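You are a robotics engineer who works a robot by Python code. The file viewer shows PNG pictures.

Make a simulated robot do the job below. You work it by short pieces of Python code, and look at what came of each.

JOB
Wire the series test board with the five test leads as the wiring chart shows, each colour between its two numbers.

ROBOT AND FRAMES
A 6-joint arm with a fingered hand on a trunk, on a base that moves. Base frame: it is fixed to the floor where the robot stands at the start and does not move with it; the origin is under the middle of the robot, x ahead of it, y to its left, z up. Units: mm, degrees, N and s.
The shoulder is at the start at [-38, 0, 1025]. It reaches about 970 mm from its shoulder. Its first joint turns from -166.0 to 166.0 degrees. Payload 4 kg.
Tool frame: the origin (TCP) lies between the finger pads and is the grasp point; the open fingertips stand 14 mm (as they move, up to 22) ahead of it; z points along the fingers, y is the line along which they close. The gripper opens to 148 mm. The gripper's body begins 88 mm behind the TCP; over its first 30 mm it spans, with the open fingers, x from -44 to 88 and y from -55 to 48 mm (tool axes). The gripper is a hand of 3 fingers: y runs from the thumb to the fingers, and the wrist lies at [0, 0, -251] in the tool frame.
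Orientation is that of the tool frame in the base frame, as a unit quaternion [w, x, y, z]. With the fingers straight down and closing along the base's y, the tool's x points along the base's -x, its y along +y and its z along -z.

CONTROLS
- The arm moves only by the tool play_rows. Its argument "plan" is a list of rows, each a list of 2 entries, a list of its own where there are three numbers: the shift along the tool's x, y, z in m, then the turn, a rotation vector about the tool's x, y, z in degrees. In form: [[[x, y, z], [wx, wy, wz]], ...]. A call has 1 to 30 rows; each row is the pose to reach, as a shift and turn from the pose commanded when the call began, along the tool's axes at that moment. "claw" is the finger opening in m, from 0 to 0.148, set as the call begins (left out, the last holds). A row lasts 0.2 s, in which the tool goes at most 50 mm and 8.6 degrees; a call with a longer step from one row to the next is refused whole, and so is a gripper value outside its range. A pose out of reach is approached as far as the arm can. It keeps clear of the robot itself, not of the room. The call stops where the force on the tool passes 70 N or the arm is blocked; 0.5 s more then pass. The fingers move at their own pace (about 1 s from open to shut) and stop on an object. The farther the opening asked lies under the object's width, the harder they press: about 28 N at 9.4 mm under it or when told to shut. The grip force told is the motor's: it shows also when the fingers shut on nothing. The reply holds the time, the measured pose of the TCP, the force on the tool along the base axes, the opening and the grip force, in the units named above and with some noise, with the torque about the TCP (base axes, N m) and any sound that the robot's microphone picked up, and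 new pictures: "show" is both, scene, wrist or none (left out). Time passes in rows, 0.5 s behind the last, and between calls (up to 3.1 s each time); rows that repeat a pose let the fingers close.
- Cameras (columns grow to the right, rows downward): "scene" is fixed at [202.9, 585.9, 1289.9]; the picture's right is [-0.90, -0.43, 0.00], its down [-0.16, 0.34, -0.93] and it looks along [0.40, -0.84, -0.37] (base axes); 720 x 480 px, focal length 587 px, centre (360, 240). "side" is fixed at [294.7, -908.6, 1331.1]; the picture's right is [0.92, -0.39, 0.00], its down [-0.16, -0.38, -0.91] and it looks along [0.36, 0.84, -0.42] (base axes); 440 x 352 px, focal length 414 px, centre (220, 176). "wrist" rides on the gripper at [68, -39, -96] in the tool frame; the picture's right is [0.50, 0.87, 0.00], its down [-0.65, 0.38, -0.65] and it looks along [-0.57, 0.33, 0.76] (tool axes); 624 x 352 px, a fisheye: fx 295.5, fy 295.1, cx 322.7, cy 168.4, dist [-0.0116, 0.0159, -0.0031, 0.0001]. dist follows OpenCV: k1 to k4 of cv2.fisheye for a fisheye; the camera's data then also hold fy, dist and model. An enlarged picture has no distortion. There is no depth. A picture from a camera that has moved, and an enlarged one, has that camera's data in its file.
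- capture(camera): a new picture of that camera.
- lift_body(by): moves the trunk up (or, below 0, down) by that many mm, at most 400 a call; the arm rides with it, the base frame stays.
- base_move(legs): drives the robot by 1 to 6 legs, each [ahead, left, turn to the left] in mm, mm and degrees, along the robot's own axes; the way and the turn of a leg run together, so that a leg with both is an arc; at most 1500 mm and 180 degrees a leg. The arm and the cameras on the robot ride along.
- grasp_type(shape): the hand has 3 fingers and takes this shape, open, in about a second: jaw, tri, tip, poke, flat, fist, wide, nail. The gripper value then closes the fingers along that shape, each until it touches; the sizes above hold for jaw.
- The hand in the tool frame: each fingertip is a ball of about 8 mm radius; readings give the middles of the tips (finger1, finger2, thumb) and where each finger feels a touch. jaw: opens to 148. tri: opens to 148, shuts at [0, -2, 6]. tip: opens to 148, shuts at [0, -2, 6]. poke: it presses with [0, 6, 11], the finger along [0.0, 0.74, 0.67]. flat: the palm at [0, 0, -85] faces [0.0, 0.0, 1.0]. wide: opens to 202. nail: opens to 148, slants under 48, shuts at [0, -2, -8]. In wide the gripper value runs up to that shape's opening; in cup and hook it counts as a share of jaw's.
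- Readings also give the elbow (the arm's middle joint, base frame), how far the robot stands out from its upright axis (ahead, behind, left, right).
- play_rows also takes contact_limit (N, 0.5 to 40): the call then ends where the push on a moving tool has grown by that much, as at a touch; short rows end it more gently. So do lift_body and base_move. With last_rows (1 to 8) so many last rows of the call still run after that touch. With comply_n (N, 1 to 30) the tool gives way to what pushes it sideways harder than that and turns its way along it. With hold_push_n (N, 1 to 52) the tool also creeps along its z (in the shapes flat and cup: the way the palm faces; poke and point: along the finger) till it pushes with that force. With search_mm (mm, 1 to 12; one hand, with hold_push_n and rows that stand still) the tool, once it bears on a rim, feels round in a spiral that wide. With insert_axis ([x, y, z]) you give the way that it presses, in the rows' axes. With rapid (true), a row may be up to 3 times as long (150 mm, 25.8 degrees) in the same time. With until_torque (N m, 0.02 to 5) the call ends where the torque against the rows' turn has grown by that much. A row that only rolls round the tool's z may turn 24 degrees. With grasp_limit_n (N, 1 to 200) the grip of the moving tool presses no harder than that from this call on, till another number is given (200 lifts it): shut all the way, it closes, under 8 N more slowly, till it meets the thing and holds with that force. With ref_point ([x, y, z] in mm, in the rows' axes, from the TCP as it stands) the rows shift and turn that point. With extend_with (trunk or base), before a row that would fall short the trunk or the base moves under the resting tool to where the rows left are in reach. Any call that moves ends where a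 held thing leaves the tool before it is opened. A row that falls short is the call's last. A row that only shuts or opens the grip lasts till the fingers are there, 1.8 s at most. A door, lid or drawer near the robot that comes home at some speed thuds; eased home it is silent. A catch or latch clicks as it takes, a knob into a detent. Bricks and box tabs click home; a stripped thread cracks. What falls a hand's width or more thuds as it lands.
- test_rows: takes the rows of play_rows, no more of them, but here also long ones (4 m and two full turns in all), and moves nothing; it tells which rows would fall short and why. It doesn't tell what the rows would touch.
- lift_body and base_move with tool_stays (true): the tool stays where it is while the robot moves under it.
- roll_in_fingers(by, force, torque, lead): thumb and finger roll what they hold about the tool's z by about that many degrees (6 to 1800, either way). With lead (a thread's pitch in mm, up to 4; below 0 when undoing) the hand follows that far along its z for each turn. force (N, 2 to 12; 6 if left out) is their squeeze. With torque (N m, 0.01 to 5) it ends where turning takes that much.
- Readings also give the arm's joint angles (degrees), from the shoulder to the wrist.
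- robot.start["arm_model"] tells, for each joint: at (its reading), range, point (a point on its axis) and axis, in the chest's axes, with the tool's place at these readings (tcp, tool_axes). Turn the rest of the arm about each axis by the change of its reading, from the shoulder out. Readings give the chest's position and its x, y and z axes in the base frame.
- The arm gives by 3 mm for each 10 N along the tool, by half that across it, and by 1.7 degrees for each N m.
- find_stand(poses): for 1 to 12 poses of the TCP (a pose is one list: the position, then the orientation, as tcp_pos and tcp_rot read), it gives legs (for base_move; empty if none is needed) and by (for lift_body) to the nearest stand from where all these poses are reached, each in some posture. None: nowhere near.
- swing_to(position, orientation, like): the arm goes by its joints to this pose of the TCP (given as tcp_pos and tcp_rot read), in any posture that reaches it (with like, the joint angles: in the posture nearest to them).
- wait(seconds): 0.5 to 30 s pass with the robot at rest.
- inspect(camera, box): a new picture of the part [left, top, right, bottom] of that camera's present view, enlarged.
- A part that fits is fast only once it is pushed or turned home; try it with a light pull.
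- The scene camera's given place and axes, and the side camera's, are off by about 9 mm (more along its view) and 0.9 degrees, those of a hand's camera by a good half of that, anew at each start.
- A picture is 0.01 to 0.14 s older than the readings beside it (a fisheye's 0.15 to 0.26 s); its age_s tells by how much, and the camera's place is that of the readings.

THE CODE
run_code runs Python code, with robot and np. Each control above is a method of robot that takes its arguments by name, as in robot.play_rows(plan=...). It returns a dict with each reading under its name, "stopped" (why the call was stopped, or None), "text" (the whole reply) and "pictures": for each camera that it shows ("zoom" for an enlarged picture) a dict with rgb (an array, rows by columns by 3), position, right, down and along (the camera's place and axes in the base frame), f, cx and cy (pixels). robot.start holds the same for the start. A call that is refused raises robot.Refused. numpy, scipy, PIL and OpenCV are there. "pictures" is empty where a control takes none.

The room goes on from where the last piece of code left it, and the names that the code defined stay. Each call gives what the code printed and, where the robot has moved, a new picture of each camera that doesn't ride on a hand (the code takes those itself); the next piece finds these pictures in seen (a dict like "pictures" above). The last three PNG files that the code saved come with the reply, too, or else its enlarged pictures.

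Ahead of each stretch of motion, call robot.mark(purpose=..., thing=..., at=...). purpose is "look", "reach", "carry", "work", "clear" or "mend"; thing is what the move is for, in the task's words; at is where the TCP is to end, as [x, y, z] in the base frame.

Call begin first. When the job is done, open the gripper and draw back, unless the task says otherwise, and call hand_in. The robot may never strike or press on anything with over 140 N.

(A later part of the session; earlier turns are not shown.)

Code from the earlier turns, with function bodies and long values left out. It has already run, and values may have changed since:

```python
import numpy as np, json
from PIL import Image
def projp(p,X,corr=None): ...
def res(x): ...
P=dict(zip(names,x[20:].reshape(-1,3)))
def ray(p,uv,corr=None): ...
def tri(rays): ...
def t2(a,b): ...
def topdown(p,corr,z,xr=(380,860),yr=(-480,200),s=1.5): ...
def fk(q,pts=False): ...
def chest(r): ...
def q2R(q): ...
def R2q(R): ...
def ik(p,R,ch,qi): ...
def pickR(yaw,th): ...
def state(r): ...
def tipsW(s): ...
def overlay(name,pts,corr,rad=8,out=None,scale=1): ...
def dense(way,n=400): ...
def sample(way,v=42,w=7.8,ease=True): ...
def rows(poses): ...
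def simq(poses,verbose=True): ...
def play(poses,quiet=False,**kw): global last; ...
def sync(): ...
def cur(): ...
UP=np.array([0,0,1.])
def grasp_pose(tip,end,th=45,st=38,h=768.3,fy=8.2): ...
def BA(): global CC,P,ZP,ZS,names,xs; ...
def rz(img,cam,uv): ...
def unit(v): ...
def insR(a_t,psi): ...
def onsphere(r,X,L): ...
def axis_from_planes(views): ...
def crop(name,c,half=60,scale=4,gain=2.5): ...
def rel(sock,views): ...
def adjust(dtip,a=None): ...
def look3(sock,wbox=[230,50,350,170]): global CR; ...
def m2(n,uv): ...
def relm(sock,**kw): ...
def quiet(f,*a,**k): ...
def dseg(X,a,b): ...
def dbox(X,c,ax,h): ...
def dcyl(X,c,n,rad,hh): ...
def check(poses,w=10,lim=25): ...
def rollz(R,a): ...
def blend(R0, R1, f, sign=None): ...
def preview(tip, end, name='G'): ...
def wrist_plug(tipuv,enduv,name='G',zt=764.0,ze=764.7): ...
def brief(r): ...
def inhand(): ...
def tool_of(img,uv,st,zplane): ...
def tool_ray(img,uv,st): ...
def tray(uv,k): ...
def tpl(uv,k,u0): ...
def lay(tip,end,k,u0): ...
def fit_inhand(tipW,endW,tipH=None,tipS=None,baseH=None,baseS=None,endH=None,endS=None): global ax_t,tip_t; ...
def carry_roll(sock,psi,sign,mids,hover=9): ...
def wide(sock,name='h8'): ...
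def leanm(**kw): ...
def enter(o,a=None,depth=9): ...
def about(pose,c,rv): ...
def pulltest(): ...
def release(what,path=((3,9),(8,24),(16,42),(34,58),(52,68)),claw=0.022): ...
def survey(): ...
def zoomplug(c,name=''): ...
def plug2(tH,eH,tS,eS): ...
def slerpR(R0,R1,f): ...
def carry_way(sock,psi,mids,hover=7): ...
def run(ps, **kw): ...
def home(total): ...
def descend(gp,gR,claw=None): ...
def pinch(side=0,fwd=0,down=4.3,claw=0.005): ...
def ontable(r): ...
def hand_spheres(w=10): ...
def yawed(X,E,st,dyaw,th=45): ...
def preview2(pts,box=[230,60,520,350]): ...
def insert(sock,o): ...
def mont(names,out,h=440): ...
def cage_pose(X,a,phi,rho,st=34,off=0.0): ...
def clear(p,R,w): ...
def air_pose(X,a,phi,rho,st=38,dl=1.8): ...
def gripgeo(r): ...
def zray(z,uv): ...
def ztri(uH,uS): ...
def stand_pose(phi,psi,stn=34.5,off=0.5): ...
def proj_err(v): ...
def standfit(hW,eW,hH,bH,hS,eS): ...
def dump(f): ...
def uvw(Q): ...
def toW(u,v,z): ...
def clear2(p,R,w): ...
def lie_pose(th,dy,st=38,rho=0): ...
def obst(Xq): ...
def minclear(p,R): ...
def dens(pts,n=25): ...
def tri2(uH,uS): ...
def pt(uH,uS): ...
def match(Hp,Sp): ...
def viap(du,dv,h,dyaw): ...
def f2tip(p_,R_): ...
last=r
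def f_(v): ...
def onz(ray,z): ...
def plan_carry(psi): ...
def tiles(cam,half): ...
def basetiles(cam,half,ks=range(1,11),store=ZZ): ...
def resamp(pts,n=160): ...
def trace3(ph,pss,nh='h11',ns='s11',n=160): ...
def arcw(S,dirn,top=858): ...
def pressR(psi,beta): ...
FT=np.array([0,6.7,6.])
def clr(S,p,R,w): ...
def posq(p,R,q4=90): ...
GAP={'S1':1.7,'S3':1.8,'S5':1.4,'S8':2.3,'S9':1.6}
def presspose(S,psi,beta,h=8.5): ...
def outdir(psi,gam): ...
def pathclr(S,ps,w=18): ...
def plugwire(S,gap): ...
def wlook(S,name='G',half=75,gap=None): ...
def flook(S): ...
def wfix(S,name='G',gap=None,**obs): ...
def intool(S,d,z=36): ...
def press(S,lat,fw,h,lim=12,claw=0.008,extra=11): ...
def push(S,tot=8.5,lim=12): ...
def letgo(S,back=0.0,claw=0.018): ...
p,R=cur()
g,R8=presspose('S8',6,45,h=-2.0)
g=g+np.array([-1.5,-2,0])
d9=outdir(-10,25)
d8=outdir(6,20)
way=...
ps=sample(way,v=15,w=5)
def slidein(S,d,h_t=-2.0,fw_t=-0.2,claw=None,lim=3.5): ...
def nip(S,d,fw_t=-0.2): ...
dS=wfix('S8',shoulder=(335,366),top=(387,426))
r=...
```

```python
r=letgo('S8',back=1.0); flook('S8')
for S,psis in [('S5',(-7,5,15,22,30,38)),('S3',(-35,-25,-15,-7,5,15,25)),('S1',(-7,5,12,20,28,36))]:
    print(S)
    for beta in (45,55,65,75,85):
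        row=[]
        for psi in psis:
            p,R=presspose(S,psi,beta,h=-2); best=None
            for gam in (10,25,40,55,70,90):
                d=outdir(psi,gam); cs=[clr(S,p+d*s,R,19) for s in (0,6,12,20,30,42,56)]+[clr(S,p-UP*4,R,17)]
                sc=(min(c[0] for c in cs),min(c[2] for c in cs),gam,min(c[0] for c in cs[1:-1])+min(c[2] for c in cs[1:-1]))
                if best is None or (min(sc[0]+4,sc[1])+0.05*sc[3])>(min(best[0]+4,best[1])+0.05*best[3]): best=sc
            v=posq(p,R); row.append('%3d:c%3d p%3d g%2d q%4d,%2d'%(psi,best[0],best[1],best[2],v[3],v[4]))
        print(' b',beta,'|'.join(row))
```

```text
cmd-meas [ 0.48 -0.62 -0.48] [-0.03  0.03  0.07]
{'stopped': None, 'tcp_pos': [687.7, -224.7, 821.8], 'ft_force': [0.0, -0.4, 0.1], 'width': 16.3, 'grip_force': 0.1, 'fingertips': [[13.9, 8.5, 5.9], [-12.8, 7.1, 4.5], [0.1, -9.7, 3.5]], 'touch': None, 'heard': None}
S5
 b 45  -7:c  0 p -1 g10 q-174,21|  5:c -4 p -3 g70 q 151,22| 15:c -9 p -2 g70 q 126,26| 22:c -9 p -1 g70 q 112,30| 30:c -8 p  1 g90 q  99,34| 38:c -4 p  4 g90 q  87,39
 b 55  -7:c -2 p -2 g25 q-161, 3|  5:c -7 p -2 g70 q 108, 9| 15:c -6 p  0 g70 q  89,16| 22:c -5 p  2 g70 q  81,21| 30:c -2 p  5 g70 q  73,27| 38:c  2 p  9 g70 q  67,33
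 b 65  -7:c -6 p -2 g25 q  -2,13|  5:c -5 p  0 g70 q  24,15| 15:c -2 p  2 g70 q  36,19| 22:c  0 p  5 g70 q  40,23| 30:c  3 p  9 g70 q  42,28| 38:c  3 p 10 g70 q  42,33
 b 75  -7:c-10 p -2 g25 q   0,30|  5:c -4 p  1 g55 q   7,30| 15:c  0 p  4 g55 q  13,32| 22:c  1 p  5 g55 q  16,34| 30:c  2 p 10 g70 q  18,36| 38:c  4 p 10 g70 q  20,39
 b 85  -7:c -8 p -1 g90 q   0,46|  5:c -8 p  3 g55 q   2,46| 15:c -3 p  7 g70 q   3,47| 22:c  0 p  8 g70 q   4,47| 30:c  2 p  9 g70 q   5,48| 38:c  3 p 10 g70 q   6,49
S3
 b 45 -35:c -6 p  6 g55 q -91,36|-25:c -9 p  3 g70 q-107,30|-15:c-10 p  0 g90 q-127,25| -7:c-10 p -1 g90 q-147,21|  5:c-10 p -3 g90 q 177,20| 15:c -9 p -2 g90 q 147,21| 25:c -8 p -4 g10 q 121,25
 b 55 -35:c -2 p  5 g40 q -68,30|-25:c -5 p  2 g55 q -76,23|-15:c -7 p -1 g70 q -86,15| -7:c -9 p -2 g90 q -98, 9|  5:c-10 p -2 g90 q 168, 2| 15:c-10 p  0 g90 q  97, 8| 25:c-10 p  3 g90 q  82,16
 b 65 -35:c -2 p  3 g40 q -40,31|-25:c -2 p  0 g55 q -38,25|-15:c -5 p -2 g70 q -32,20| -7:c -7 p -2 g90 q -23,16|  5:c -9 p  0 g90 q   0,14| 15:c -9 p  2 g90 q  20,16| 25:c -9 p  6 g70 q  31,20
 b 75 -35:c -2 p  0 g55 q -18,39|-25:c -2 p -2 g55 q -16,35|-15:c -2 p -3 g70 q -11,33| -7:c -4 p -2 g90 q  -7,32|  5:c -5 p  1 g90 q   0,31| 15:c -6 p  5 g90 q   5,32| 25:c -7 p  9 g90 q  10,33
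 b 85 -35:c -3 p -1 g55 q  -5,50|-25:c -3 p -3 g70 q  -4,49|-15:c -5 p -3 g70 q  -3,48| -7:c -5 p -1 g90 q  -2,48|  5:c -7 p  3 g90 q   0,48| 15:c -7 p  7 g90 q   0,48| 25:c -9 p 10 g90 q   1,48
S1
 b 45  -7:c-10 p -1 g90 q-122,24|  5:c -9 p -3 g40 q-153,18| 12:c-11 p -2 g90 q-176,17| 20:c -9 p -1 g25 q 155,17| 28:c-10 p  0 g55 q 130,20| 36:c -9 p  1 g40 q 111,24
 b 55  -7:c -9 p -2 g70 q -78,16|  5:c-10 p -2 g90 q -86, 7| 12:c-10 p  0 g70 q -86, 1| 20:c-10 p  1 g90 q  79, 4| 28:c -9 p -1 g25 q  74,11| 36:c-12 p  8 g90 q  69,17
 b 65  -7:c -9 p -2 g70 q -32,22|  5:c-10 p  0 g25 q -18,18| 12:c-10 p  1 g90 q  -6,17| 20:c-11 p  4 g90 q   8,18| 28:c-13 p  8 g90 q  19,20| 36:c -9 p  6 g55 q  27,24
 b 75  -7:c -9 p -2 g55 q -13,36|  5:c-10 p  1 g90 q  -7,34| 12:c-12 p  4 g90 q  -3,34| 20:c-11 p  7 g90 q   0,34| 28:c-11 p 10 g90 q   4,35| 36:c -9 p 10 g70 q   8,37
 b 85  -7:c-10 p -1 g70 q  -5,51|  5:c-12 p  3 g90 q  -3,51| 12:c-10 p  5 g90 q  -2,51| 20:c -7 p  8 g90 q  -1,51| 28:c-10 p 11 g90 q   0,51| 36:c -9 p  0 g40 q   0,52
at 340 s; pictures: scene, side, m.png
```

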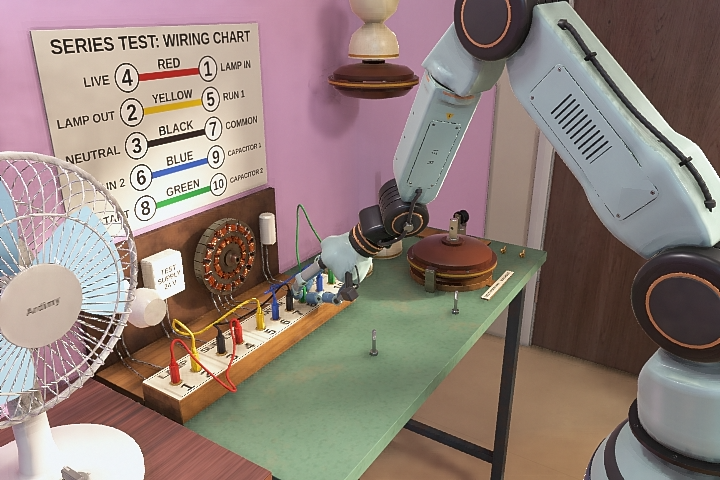

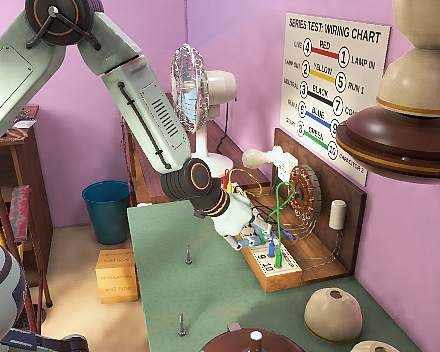

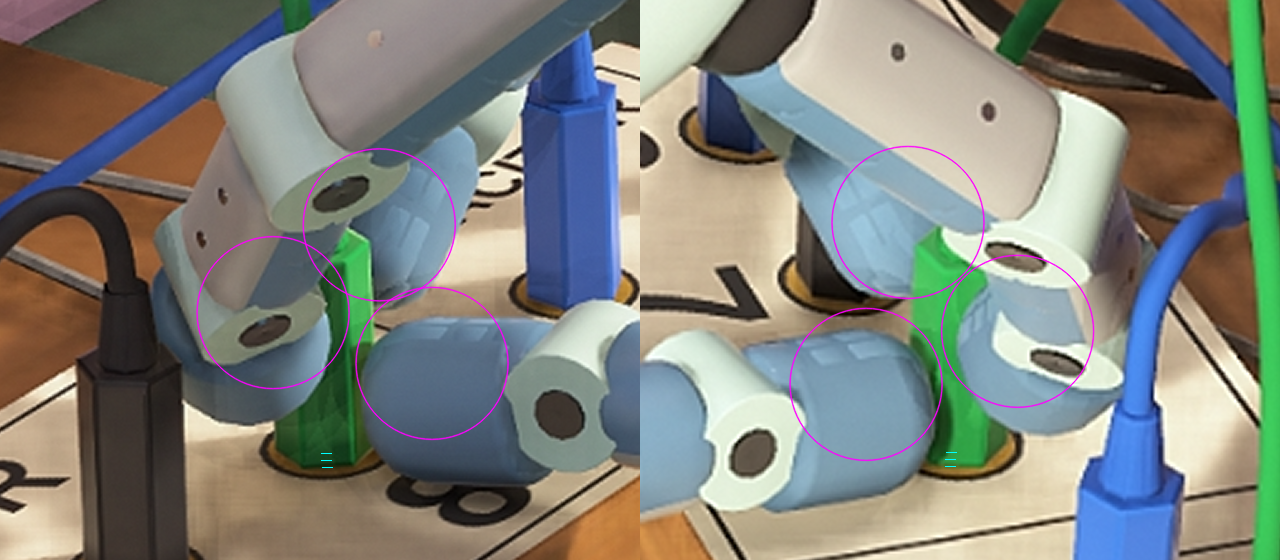

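```python
def tripose(S,psi,beta,h=-2.0,y0=0.5):
    R=pressR(psi,beta); p=P[S]-R@np.array([0,y0,6.]); p[2]=P[S][2]+28+GAP[S]+h-(R@FT)[2]; return p,R
for S,psis in [('S5',(-7,5,15,22,30,38,46)),('S3',(-45,-35,-25,-15,-7,5,15,25,35)),('S1',(-7,5,12,20,28,36,45,55))]:
    print(S)
    for beta in (65,75,85,90):
        row=[]
        for psi in psis:
            p,R=tripose(S,psi,beta,h=-1); best=None
            for gam in (10,25,40,55,70,90):
                d=outdir(psi,gam); cs=[clr(S,p+d*s,R,19) for s in (0,6,12,20,30,42,56)]+[clr(S,p-UP*4,R,15)]
                sc=(min(c[0] for c in cs),min(c[2] for c in cs),gam,min(c[0] for c in cs[1:-1])+min(c[2] for c in cs[1:-1]),cs[int(np.argmin([c[0] for c in cs]))][1][0:3])
                if best is None or (min(sc[0]+4,sc[1])+0.05*sc[3])>(min(best[0]+4,best[1])+0.05*best[3]): best=sc
            ob=min((min(obst(p+R@c)[k] for k in ('fan','bulb','wall','box','stator'))-r) for c,r,n in hand_spheres(19))
            row.append('%3d:c%3d%s p%3d g%2d o%3d'%(psi,best[0],best[4],best[1],best[2],ob))
        print(' b',beta,'|'.join(row))
```

```text
S5
 b 65  -7:c-10yel p  0 g90 o 78|  5:c -6yel p  3 g55 o 72| 15:c -1yel p  7 g55 o 65| 22:c  1yel p  8 g55 o 61| 30:c  3yel p 10 g55 o 56| 38:c  4yel p 10 g55 o 52| 46:c  4yel p  5 g55 o 48
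 b 75  -7:c -7yel p  1 g90 o 72|  5:c-10yel p  6 g55 o 64| 15:c -5yel p  8 g55 o 57| 22:c -1yel p  9 g55 o 53| 30:c  2yel p 10 g55 o 49| 38:c  3yel p 10 g55 o 45| 46:c  4yel p  5 g55 o 43
 b 85  -7:c -3yel p  3 g90 o 63|  5:c-10yel p  8 g90 o 55| 15:c -8yel p  7 g70 o 49| 22:c -4yel p  7 g70 o 45| 30:c  0yel p  8 g55 o 42| 38:c  3yel p 10 g55 o 39| 46:c  4yel p  6 g55 o 38
 b 90  -7:c -3yel p  4 g90 o 59|  5:c -8yel p  8 g90 o 51| 15:c -9yel p  6 g70 o 45| 22:c -5yel p  5 g70 o 42| 30:c -1yel p  6 g55 o 39| 38:c  3yel p  8 g55 o 36| 46:c  4yel p  7 g55 o 35
S3
 b 65 -45:c -2red p  2 g40 o 17|-35:c -2red p  0 g40 o 19|-25:c -1red p -2 g55 o 23|-15:c -3red p -2 g70 o 29| -7:c -3red p  0 g90 o 34|  5:c -5red p  3 g70 o 42| 15:c -6red p  7 g70 o 50| 25:c -8red p 12 g70 o 57| 35:c-10bla p 11 g55 o 64
 b 75 -45:c -2red p  0 g25 o 16|-35:c -2red p -2 g40 o 16|-25:c -3red p -3 g55 o 18|-15:c -4red p -1 g90 o 21| -7:c -4yel p  1 g70 o 26|  5:c -6yel p  6 g90 o 33| 15:c -8yel p  9 g70 o 41| 25:c -9bla p 10 g70 o 48| 35:c -9bla p 11 g90 o 56
 b 85 -45:c -3red p -3 g40 o 17|-35:c -3red p -5 g40 o 14|-25:c -6red p -3 g55 o 13|-15:c -5yel p  0 g70 o 15| -7:c -7yel p  3 g90 o 18|  5:c -9yel p  8 g90 o 25| 15:c-10yel p  7 g70 o 33| 25:c-10bla p  7 g70 o 40| 35:c -8bla p  0 g25 o 48
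 b 90 -45:c -3red p -4 g40 o 17|-35:c -5red p -5 g55 o 13|-25:c -7red p -3 g70 o 12|-15:c -7yel p  0 g70 o 13| -7:c -8yel p  4 g90 o 15|  5:c-10yel p  8 g90 o 22| 15:c-10yel p  6 g70 o 29| 25:c-10bla p  5 g55 o 36| 35:c -9bla p  0 g25 o 44
S1
 b 65  -7:c-10yel p  0 g90 o  6|  5:c-10yel p  3 g90 o 23| 12:c-11yel p  6 g90 o 18| 20:c-13yel p  9 g90 o 13| 28:c -9red p 13 g70 o  7| 36:c -8red p  4 g40 o  2| 45:c -7red p  6 g55 o -2| 55:c -4red p  0 g55 o -5
 b 75  -7:c-10yel p  1 g90 o  7|  5:c-13yel p  6 g90 o 15| 12:c-12yel p  9 g90 o 10| 20:c -7red p 12 g90 o  4| 28:c-10red p 14 g90 o  0| 36:c -9red p 10 g70 o -4| 45:c -8yel p  5 g40 o -7| 55:c -5red p  0 g55 o -8
 b 85  -7:c-10yel p  2 g90 o  3|  5:c-11yel p  8 g90 o  7| 12:c -6yel p 11 g90 o  2| 20:c -4red p 14 g90 o -2| 28:c -8red p 14 g90 o -7| 36:c-10red p 10 g90 o -9| 45:c -9red p  5 g40 o-10| 55:c -6red p  2 g55 o -8
 b 90  -7:c-10yel p  2 g40 o  0|  5:c -8yel p  8 g90 o  2| 12:c -3yel p 11 g90 o -2| 20:c -3red p 14 g90 o -7| 28:c -6red p 14 g90 o-10| 36:c -9red p 11 g90 o-12| 45:c -9red p  7 g90 o-11| 55:c -7red p  3 g40 o -7
at 340 s; pictures: none, as the robot has not moved
```

```python
p,R=cur(); g,R5=tripose('S5',30,65,h=-1.5); g=g+np.array([-0.5,-1.2,0]); d8=outdir(6,14); d5=outdir(30,55)
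head=[(p+d8*2.5,R),(p+d8*9,R),(p+d8*20+UP*2,R)]
way=[head[-1],(p+d8*36+[0,8,12],slerpR(R,R5,0.15)),(np.array([660,-178,866.]),slerpR(R,R5,0.55)),(g+d5*50+[0,-2,0],slerpR(R,R5,0.93)),(g+d5*25,R5)]
ps=head+sample(way,v=20,w=5); check(ps,22,25); pathclr('S8',ps[:4],21); pathclr('S5',ps[4:],22)
for q,Q in ps: print(np.round(q))
```

```text
n 13 qmin [  13.   20.  101.   40.   25. -144.    0.] qmax [ 26.  28. 119. 122.  30. -76.   0.] step [ 2.  2.  4. 13.  2. 11.  0.] 
 qend [ 13.2  25.6 101.   40.5  30.1 -75.7   0. ]
{'strip': (-6.2, 'finger', 0), 'plugS9': (4.1, 'finger', 0), 'plugS7': (5.0, 'finger', 0), 'plugS8': (-1.3, 'finger', 0), 'plugS6': (8.2, 'finger', 12), 'plugS5': (6.3, 'finger', 12)}
cord 1.0 blue 0 | plugs 4.3 | strip -5.8
cord 3.8 yellow 8 | plugs 8.5 | strip 17.7
[ 686. -226.  822.]
[ 679. -226.  823.]
[ 669. -227.  828.]
[ 661. -226.  834.]
[ 654. -218.  845.]
[ 655. -205.  856.]
[ 658. -188.  863.]
[ 662. -171.  867.]
[ 668. -155.  869.]
[ 676. -138.  870.]
[ 687. -125.  868.]
[ 693. -121.  856.]
[ 696. -119.  850.]
at 340 s; pictures: none, as the robot has not moved
```

```python
ps[0]=(ps[0][0]+UP*0.6,ps[0][1]); ps[1]=(ps[1][0]+UP*2,ps[1][1]); ps[2]=(ps[2][0]+UP*1.5,ps[2][1])
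robot.mark(purpose='mend',thing='reach to press home the yellow plug standing proud in socket 5',at=[float(v) for v in g])
r=play(ps+[ps[-1]],claw=0.0215,quiet=True); brief(r)
wlook('S5'); flook('S5')
Image.fromarray(basetiles('side',24,ks=(6,7,8,9,10))).save('fb.png')
```

```text
cmd-meas [-1.29  0.02 -0.08] [-0.24  0.4  -0.09]
{'stopped': None, 'tcp_pos': [697.2, -119.3, 850.1], 'ft_force': [-0.4, -0.3, 0.0], 'width': 22.1, 'grip_force': 0.0, 'fingertips': [[16.0, 9.4, 5.8], [-16.4, 9.4, 6.5], [0.4, -19.0, 5.8]], 'touch': None, 'heard': None}
pred base [231. 221.] shoulder [308. 354.] top [338. 405.]
at 344 s; pictures: scene, side, G.png, m.png, fb.png
```

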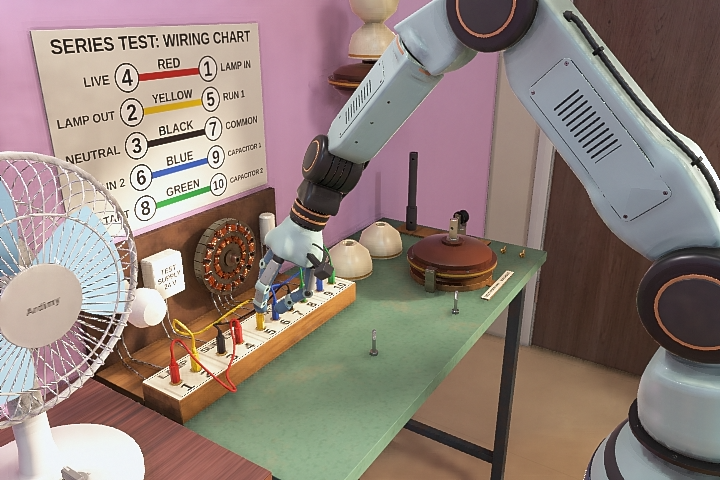

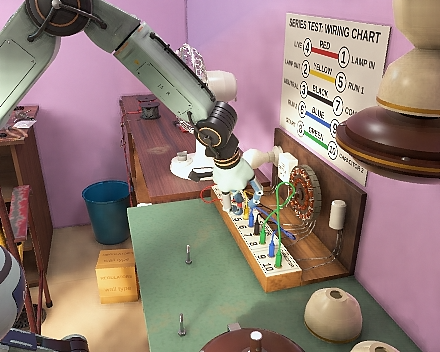

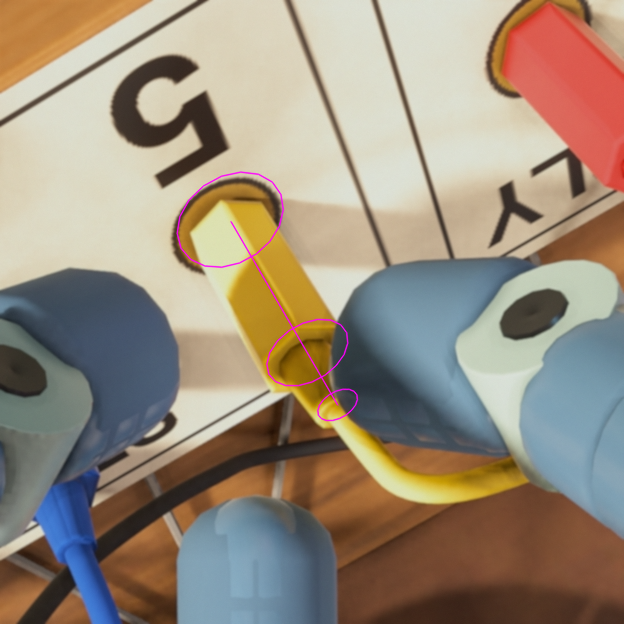

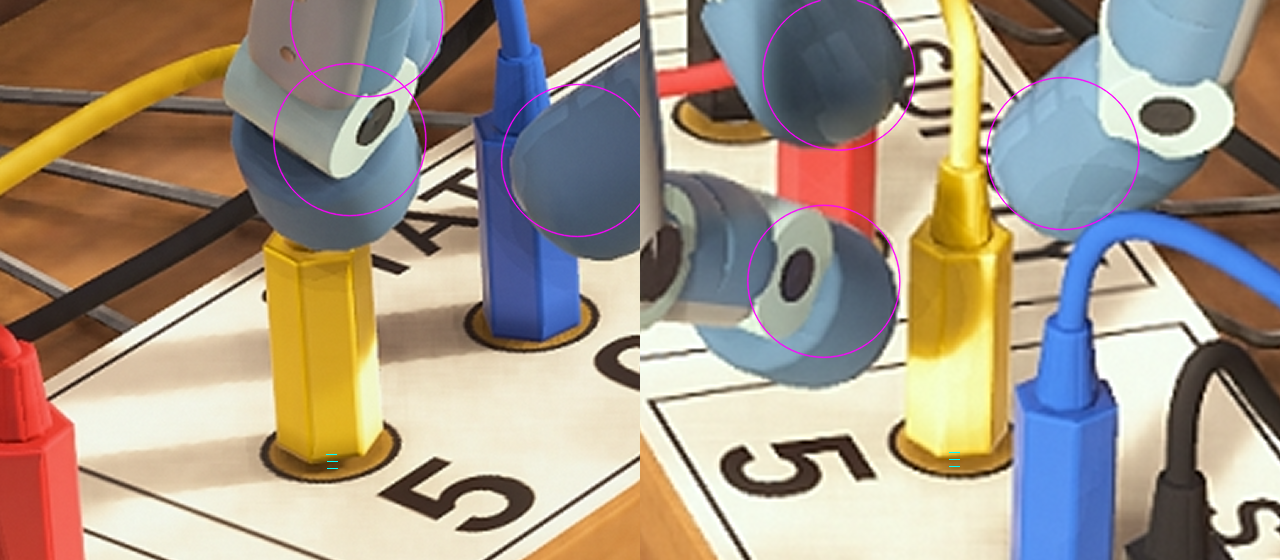

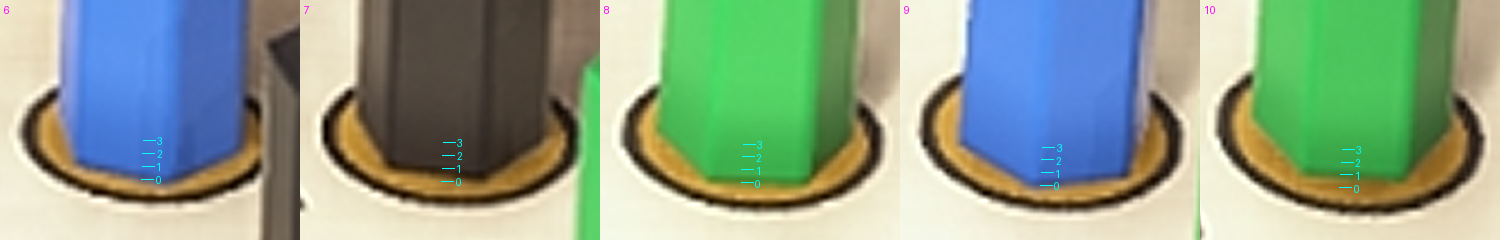

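```python
dS=wfix('S5',base=(227,228),shoulder=(304,361),top=(333,412))
r=slidein('S5',dS,h_t=-1.5,fw_t=-5.6); wlook('S5'); flook('S5')
```

```text
plug shift in arm frame [ 0.45 -1.01  0.21]
lateral 0.5  ahead 8.5  above shoulder 18.9
cmd-meas [-0.19 -1.68 -0.16] [-0.3   0.31 -0.11]
{'stopped': None, 'tcp_pos': [708.7, -110.1, 829.8], 'ft_force': [-0.3, -0.8, -0.1], 'width': 22.1, 'grip_force': 0.1, 'fingertips': [[16.0, 9.4, 5.8], [-16.4, 9.4, 6.5], [0.4, -19.0, 5.8]], 'touch': None, 'heard': None}
pred base [227. 180.] shoulder [313. 345.] top [348. 411.]
at 345 s; pictures: scene, side, G.png, m.png
```

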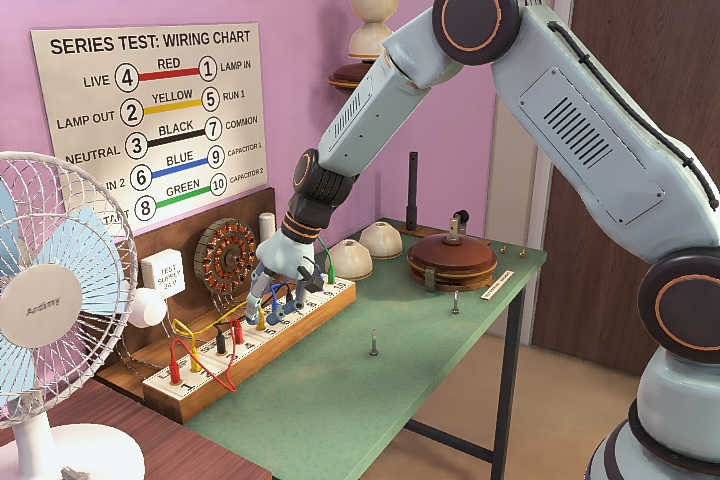

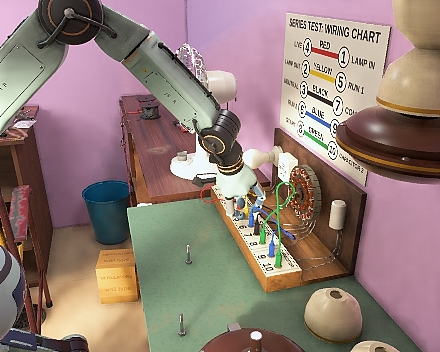

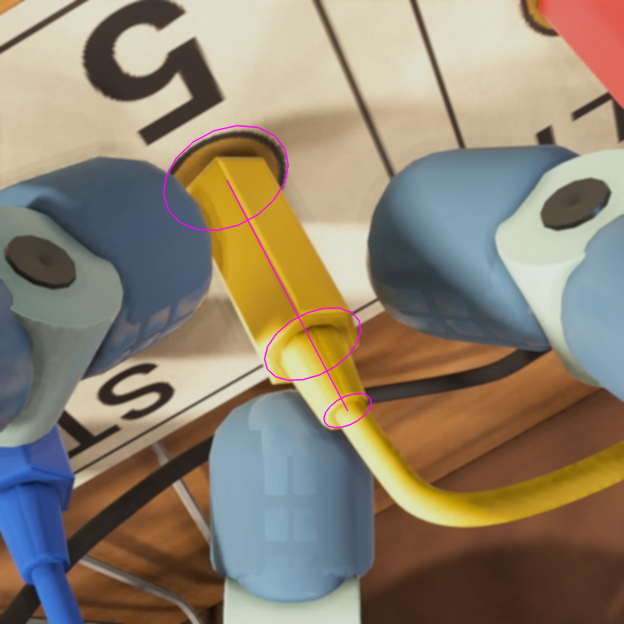

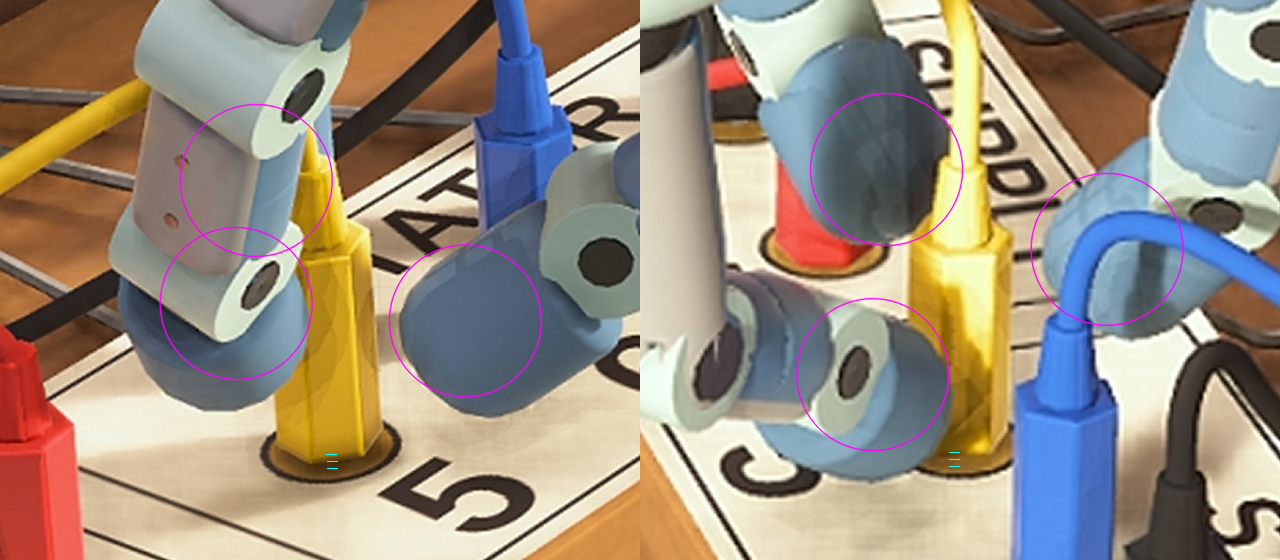

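```python
dS=wfix('S5',shoulder=(311,350),top=(346,417))
r=nip('S5',dS,fw_t=-5.6)
if r['touch'] and sum(t is not None for t in r['touch'])>=2 and abs(r['ft_force'][2])<5 and r['stopped'] is None: r=push('S5',tot=8.5)
wlook('S5',gap=0); flook('S5')
```

```text
plug shift in arm frame [ 0.27 -0.53  0.27]
lateral -1.2  ahead -6.0  above shoulder -1.5
cmd-meas [-0.28  0.86  0.74] [-0.3   0.31 -0.11]
{'stopped': None, 'tcp_pos': [709.0, -113.6, 828.2], 'ft_force': [-1.8, 0.4, 1.4], 'width': 9.9, 'grip_force': 15.5, 'fingertips': [[8.5, 6.2, 5.1], [-11.1, 5.3, 4.9], [0.3, -11.3, 5.4]], 'touch': [[3.8, 4.4, 4.5], [-6.0, 2.9, 3.6], [1.2, -6.5, 6.7]], 'heard': None}
cmd-meas [ 0.32  0.26 -5.36] [-0.24  0.4  -0.09]
{'stopped': None, 'tcp_pos': [708.4, -113.0, 825.8], 'ft_force': [-2.9, 0.6, 12.8], 'width': 9.9, 'grip_force': 21.7, 'fingertips': [[8.5, 6.2, 5.1], [-9.7, 6.4, 5.4], [0.5, -10.5, 4.3]], 'touch': [[3.3, 4.4, 4.3], [-6.2, 4.0, 4.6], [0.0, -5.0, 5.9]], 'heard': None}
went down 2.4
pred base [218. 172.] shoulder [303. 335.] top [339. 403.]
at 348 s; pictures: scene, side, G.png, m.png
```

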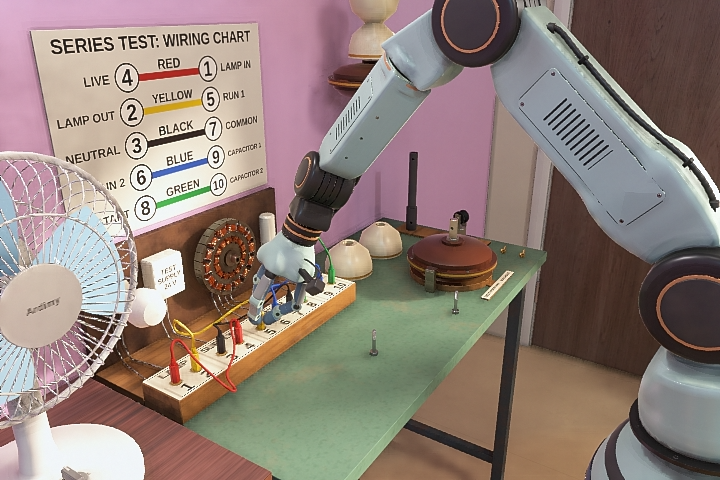

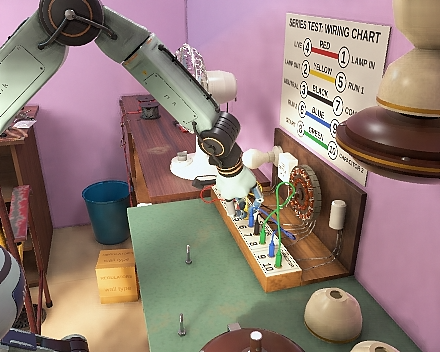

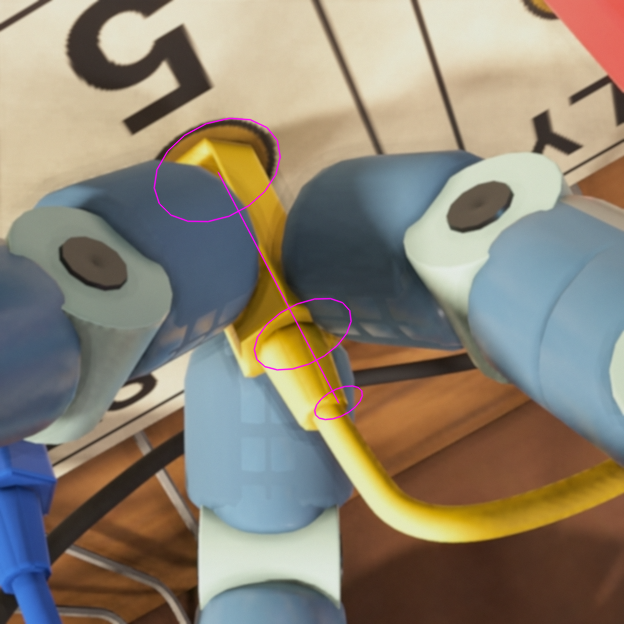

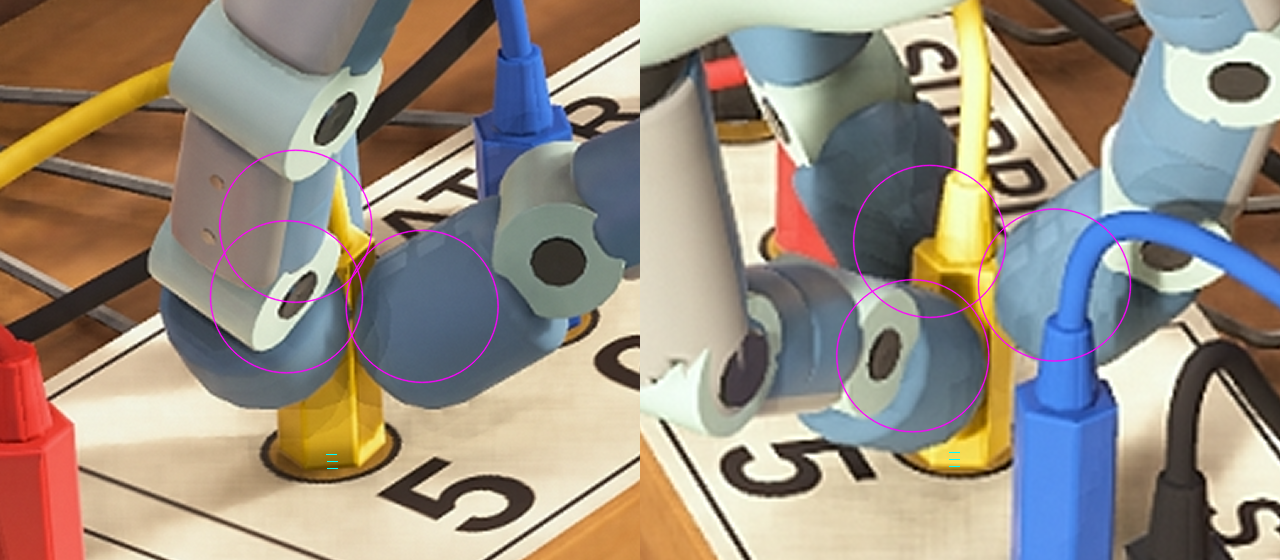

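```python
def letgo2(S,claw=0.022):
    p,R=cur(); up=max(0,min(last['tcp_pos'][2]-p[2]-0.7,last['ft_force'][2]/3.0)); hz=unit([R[0,2],R[1,2],0]); p=p+UP*up
    robot.mark(purpose='clear',thing='the plug in socket '+S[1:],at=[float(v) for v in p])
    r=play([(p,R),(p,R)],claw=claw,quiet=True); brief(r); return r
r=letgo2('S5'); wlook('S5',gap=0); flook('S5')
for psi,beta,gam in [(5,70,70),(8,72,70),(10,70,70),(5,72,90),(0,70,80),(12,68,70),(15,65,70)]:
    g,R=tripose('S3',psi,beta,h=0); print(psi,beta,gam,posq(g,R)[3:],end=' '); pathclr('S3',[(g+outdir(psi,gam)*s,R) for s in (60,50,40,30,20,12,6,0)],20)
```

```text
cmd-meas [-0.88  0.26 -1.99] [-0.31  0.28 -0.01]
{'stopped': None, 'tcp_pos': [709.6, -113.0, 826.7], 'ft_force': [0.9, 0.0, -0.2], 'width': 19.9, 'grip_force': 0.2, 'fingertips': [[13.0, 8.7, 5.5], [-15.0, 9.5, 5.6], [-0.3, -16.3, 5.0]], 'touch': None, 'heard': None}
pred base [221. 172.] shoulder [306. 336.] top [342. 404.]
5 70 70 [-0.28 23.98 -1.36] cord -5.8 yellow 7 | plugs 6.4 | strip 10.3
8 72 70 [ 2.08 27.46 -6.68] cord -6.2 yellow 7 | plugs 8.2 | strip 11.2
10 70 70 [  4.93  24.28 -11.54] cord -6.2 yellow 7 | plugs 8.6 | strip 10.3
5 72 90 [-0.4  27.34 -1.23] cord -6.1 yellow 7 | plugs 6.9 | strip 11.2
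0 70 80 [-5.53 24.14  8.87] cord -4.9 yellow 7 | plugs 4.3 | strip 10.3
12 68 70 [  9.06  21.29 -17.69] cord -6.0 yellow 7 | plugs 9.0 | strip 9.5
15 65 70 [ 18.82  17.33 -30.54] cord -5.8 yellow 7 | plugs 9.4 | strip 8.2
at 348 s; pictures: scene, side, G.png, m.png
```

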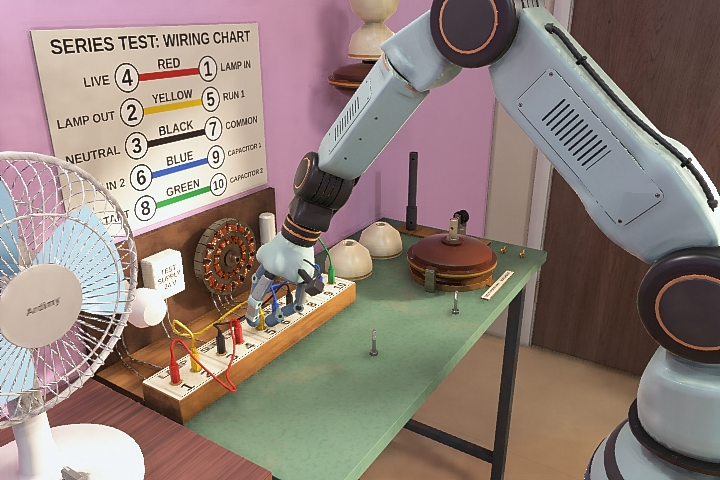

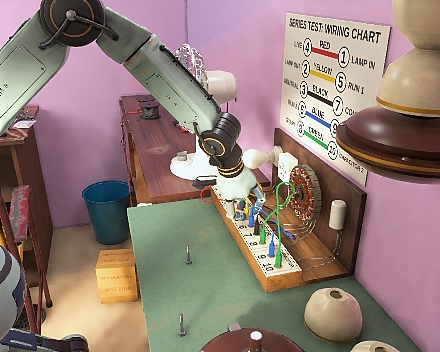

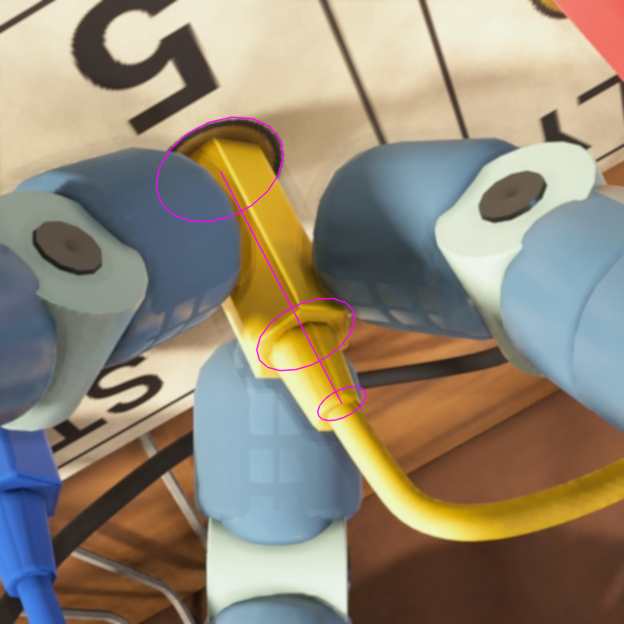

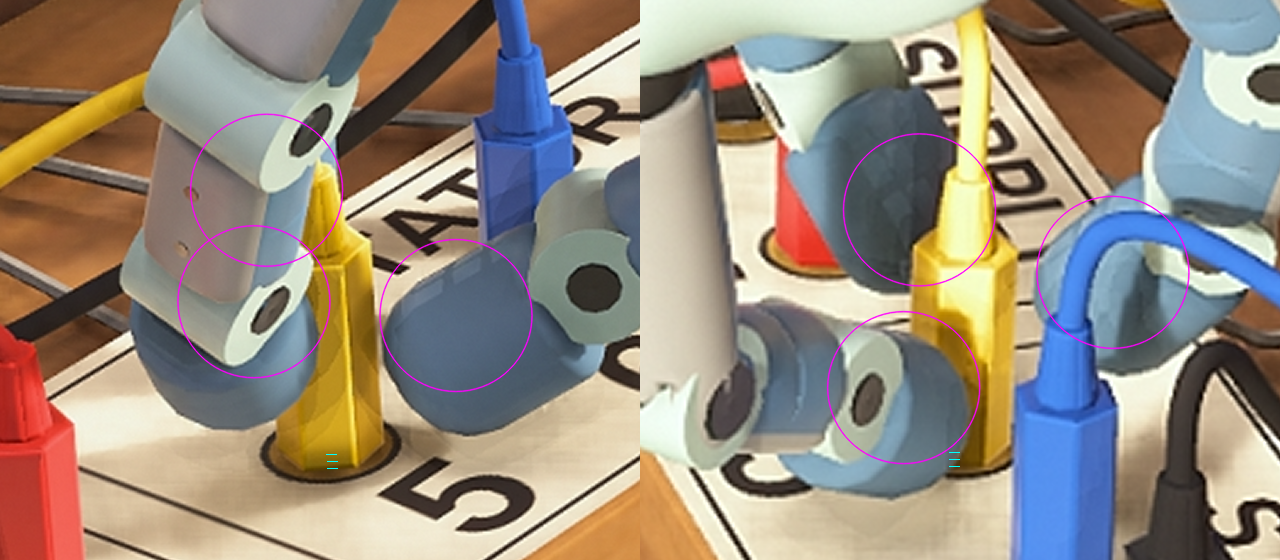

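```python
p,R=cur(); p=np.array(last['tcp_pos'])*0.5+p*0.5; g,R3=tripose('S3',6,70,h=-1.0); g=g+np.array([0.3,-0.7,0]); d5=outdir(30,55); d3=outdir(6,70)
head=[(p+UP*1.0,R),(p+d5*7+UP*3,R),(p+d5*20+UP*2,R)]
way=[head[-1],(p+d5*46+[0,8,2],slerpR(R,R3,0.12)),(np.array([690,-72,882.]),slerpR(R,R3,0.55)),(g+d3*50+[-2,-3,0],slerpR(R,R3,0.95)),(g+d3*29,R3)]
ps=head+sample(way,v=20,w=5); check(ps,24,25); pathclr('S5',ps[:6],24); pathclr('S3',ps[5:],24)
for q,Q in ps: print(np.round(q),np.round(clr('S5' if q[1]<-100 else 'S3',q,Q,24)[0],1))
```

```text
n 12 qmin [ -3.  20.  98.   1.  26. -76.   0.] qmax [ 13.  29. 103.  41.  30.  -3.   0.] step [ 3.  3.  2.  7.  1. 13.  0.] 
 qend [-3.4 24.9 98.2  0.7 26.2 -3.3  0. ]
{'strip': (2.7, 'finger', 0), 'plugS4': (11.4, 'finger', 11), 'plugS2': (24.5, 'finger', 11), 'plugS6': (8.4, 'finger', 2), 'plugS3': (10.1, 'finger', 11), 'plugS5': (2.0, 'finger', 0)}
cord 4.0 yellow 2 | plugs 8.3 | strip 2.7
cord 9.3 yellow 1 | plugs 12.8 | strip 35.9
[ 709. -113.  827.] 5.9
[ 706. -115.  834.] 4.8
[ 699. -119.  844.] 4.0
[ 693. -119.  853.] 4.9
[ 686. -116.  869.] 12.3
[ 688. -100.  877.] 12.5
[689. -81. 881.] 9.3
[691. -62. 882.] 13.2
[695. -43. 881.] 20.9
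[702. -26. 878.] 25.0
[708. -22. 865.] 14.6
[711. -22. 858.] 9.6
at 348 s; pictures: none, as the robot has not moved
```

```python
robot.mark(purpose='mend',thing='reach to press home the black plug standing proud in socket 3',at=[float(v) for v in g])
r=play(ps+[ps[-1]],claw=0.0255,quiet=True); brief(r)
wlook('S3'); flook('S3')
Image.fromarray(basetiles('side',24,ks=(4,5,6,7,8))).save('fb.png')
```

```text
cmd-meas [-0.07  0.66  0.29] [-0.03  0.23 -0.42]
{'stopped': None, 'tcp_pos': [710.8, -22.7, 858.1], 'ft_force': [0.9, 0.1, -0.3], 'width': 27.0, 'grip_force': 0.0, 'fingertips': [[17.5, 10.9, 5.9], [-17.9, 10.7, 4.6], [0.2, -21.1, 6.3]], 'touch': None, 'heard': None}
pred base [248. 236.] shoulder [306. 358.] top [329. 406.]
at 351 s; pictures: scene, side, G.png, m.png, fb.png
```

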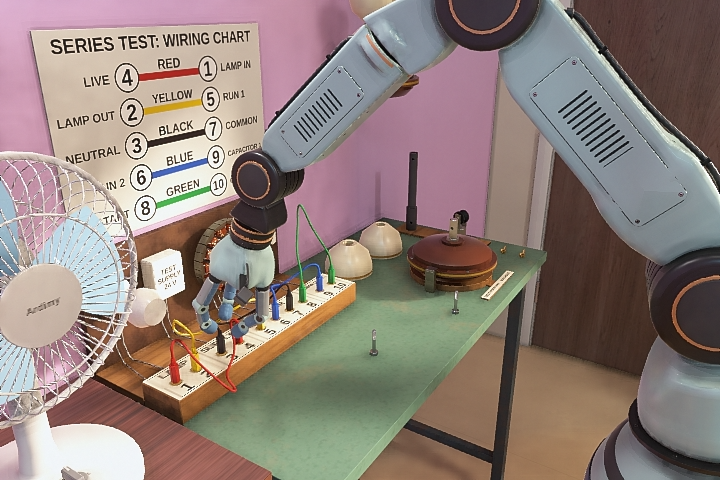

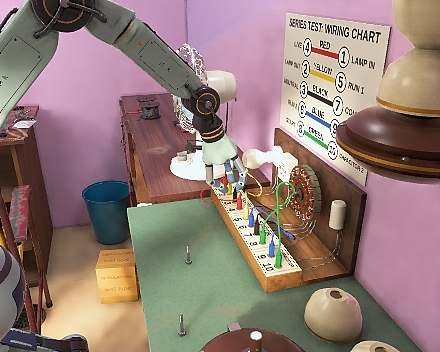

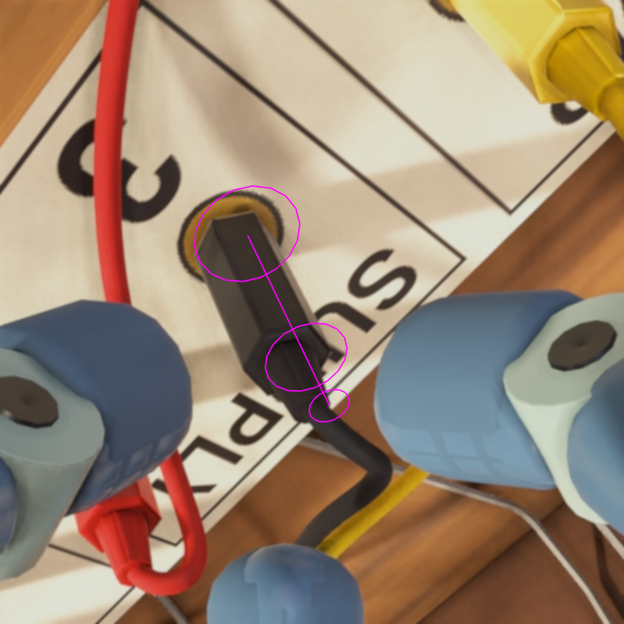

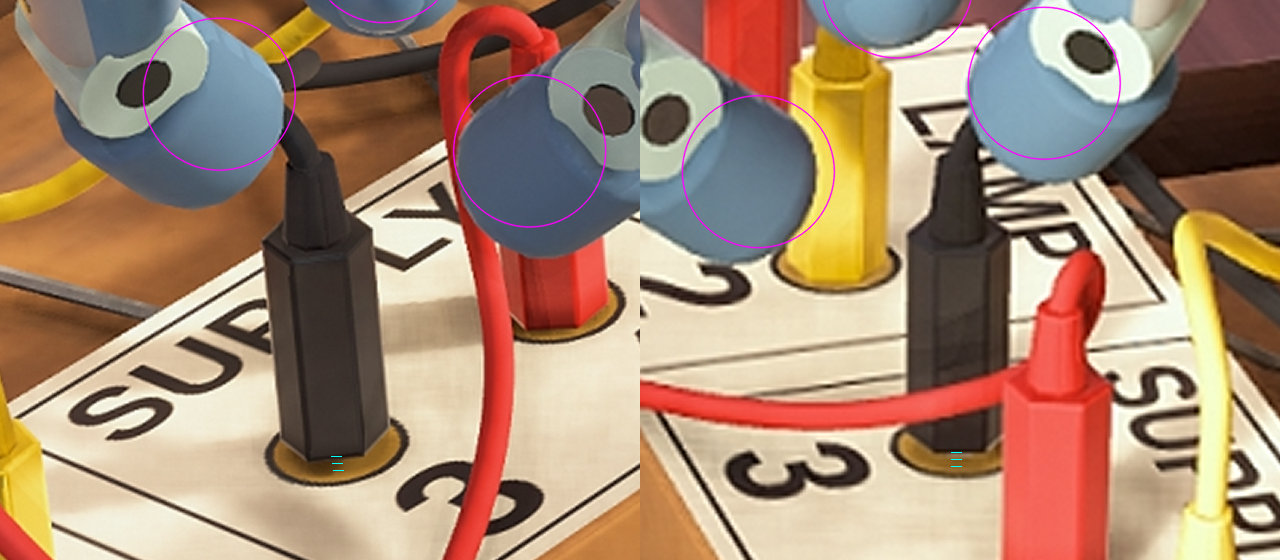

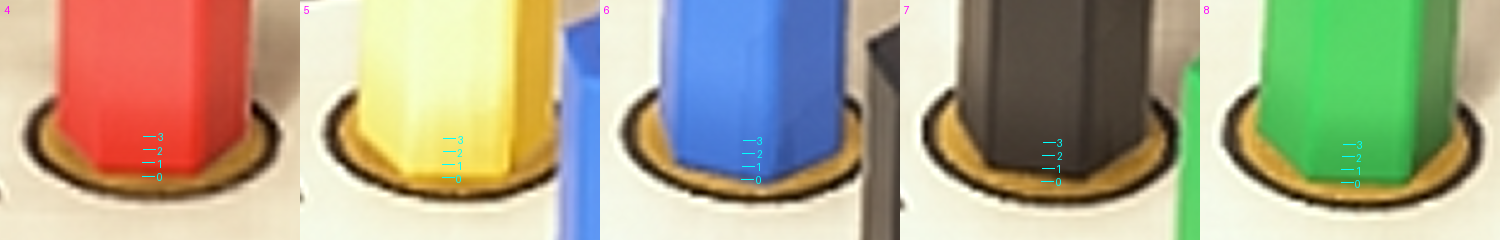

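```python
dS=wfix('S3',base=(231,239),shoulder=(290,360),top=(313,408))
r=slidein('S3',dS,h_t=-1.2,fw_t=-5.6,claw=0.021); wlook('S3'); flook('S3')
```

```text
plug shift in arm frame [-1.77 -1.47 -0.29]
lateral 0.2  ahead 1.9  above shoulder 26.3
cmd-meas [ 0.64  0.04 -0.14] [-0.03  0.23 -0.42]
{'stopped': None, 'tcp_pos': [717.6, -21.4, 830.9], 'ft_force': [-0.3, -0.1, -0.5], 'width': 21.4, 'grip_force': 0.1, 'fingertips': [[15.8, 8.9, 6.0], [-15.9, 9.1, 5.7], [0.0, -18.3, 6.9]], 'touch': None, 'heard': None}
pred base [234. 182.] shoulder [306. 347.] top [335. 412.]
at 353 s; pictures: scene, side, G.png, m.png
```

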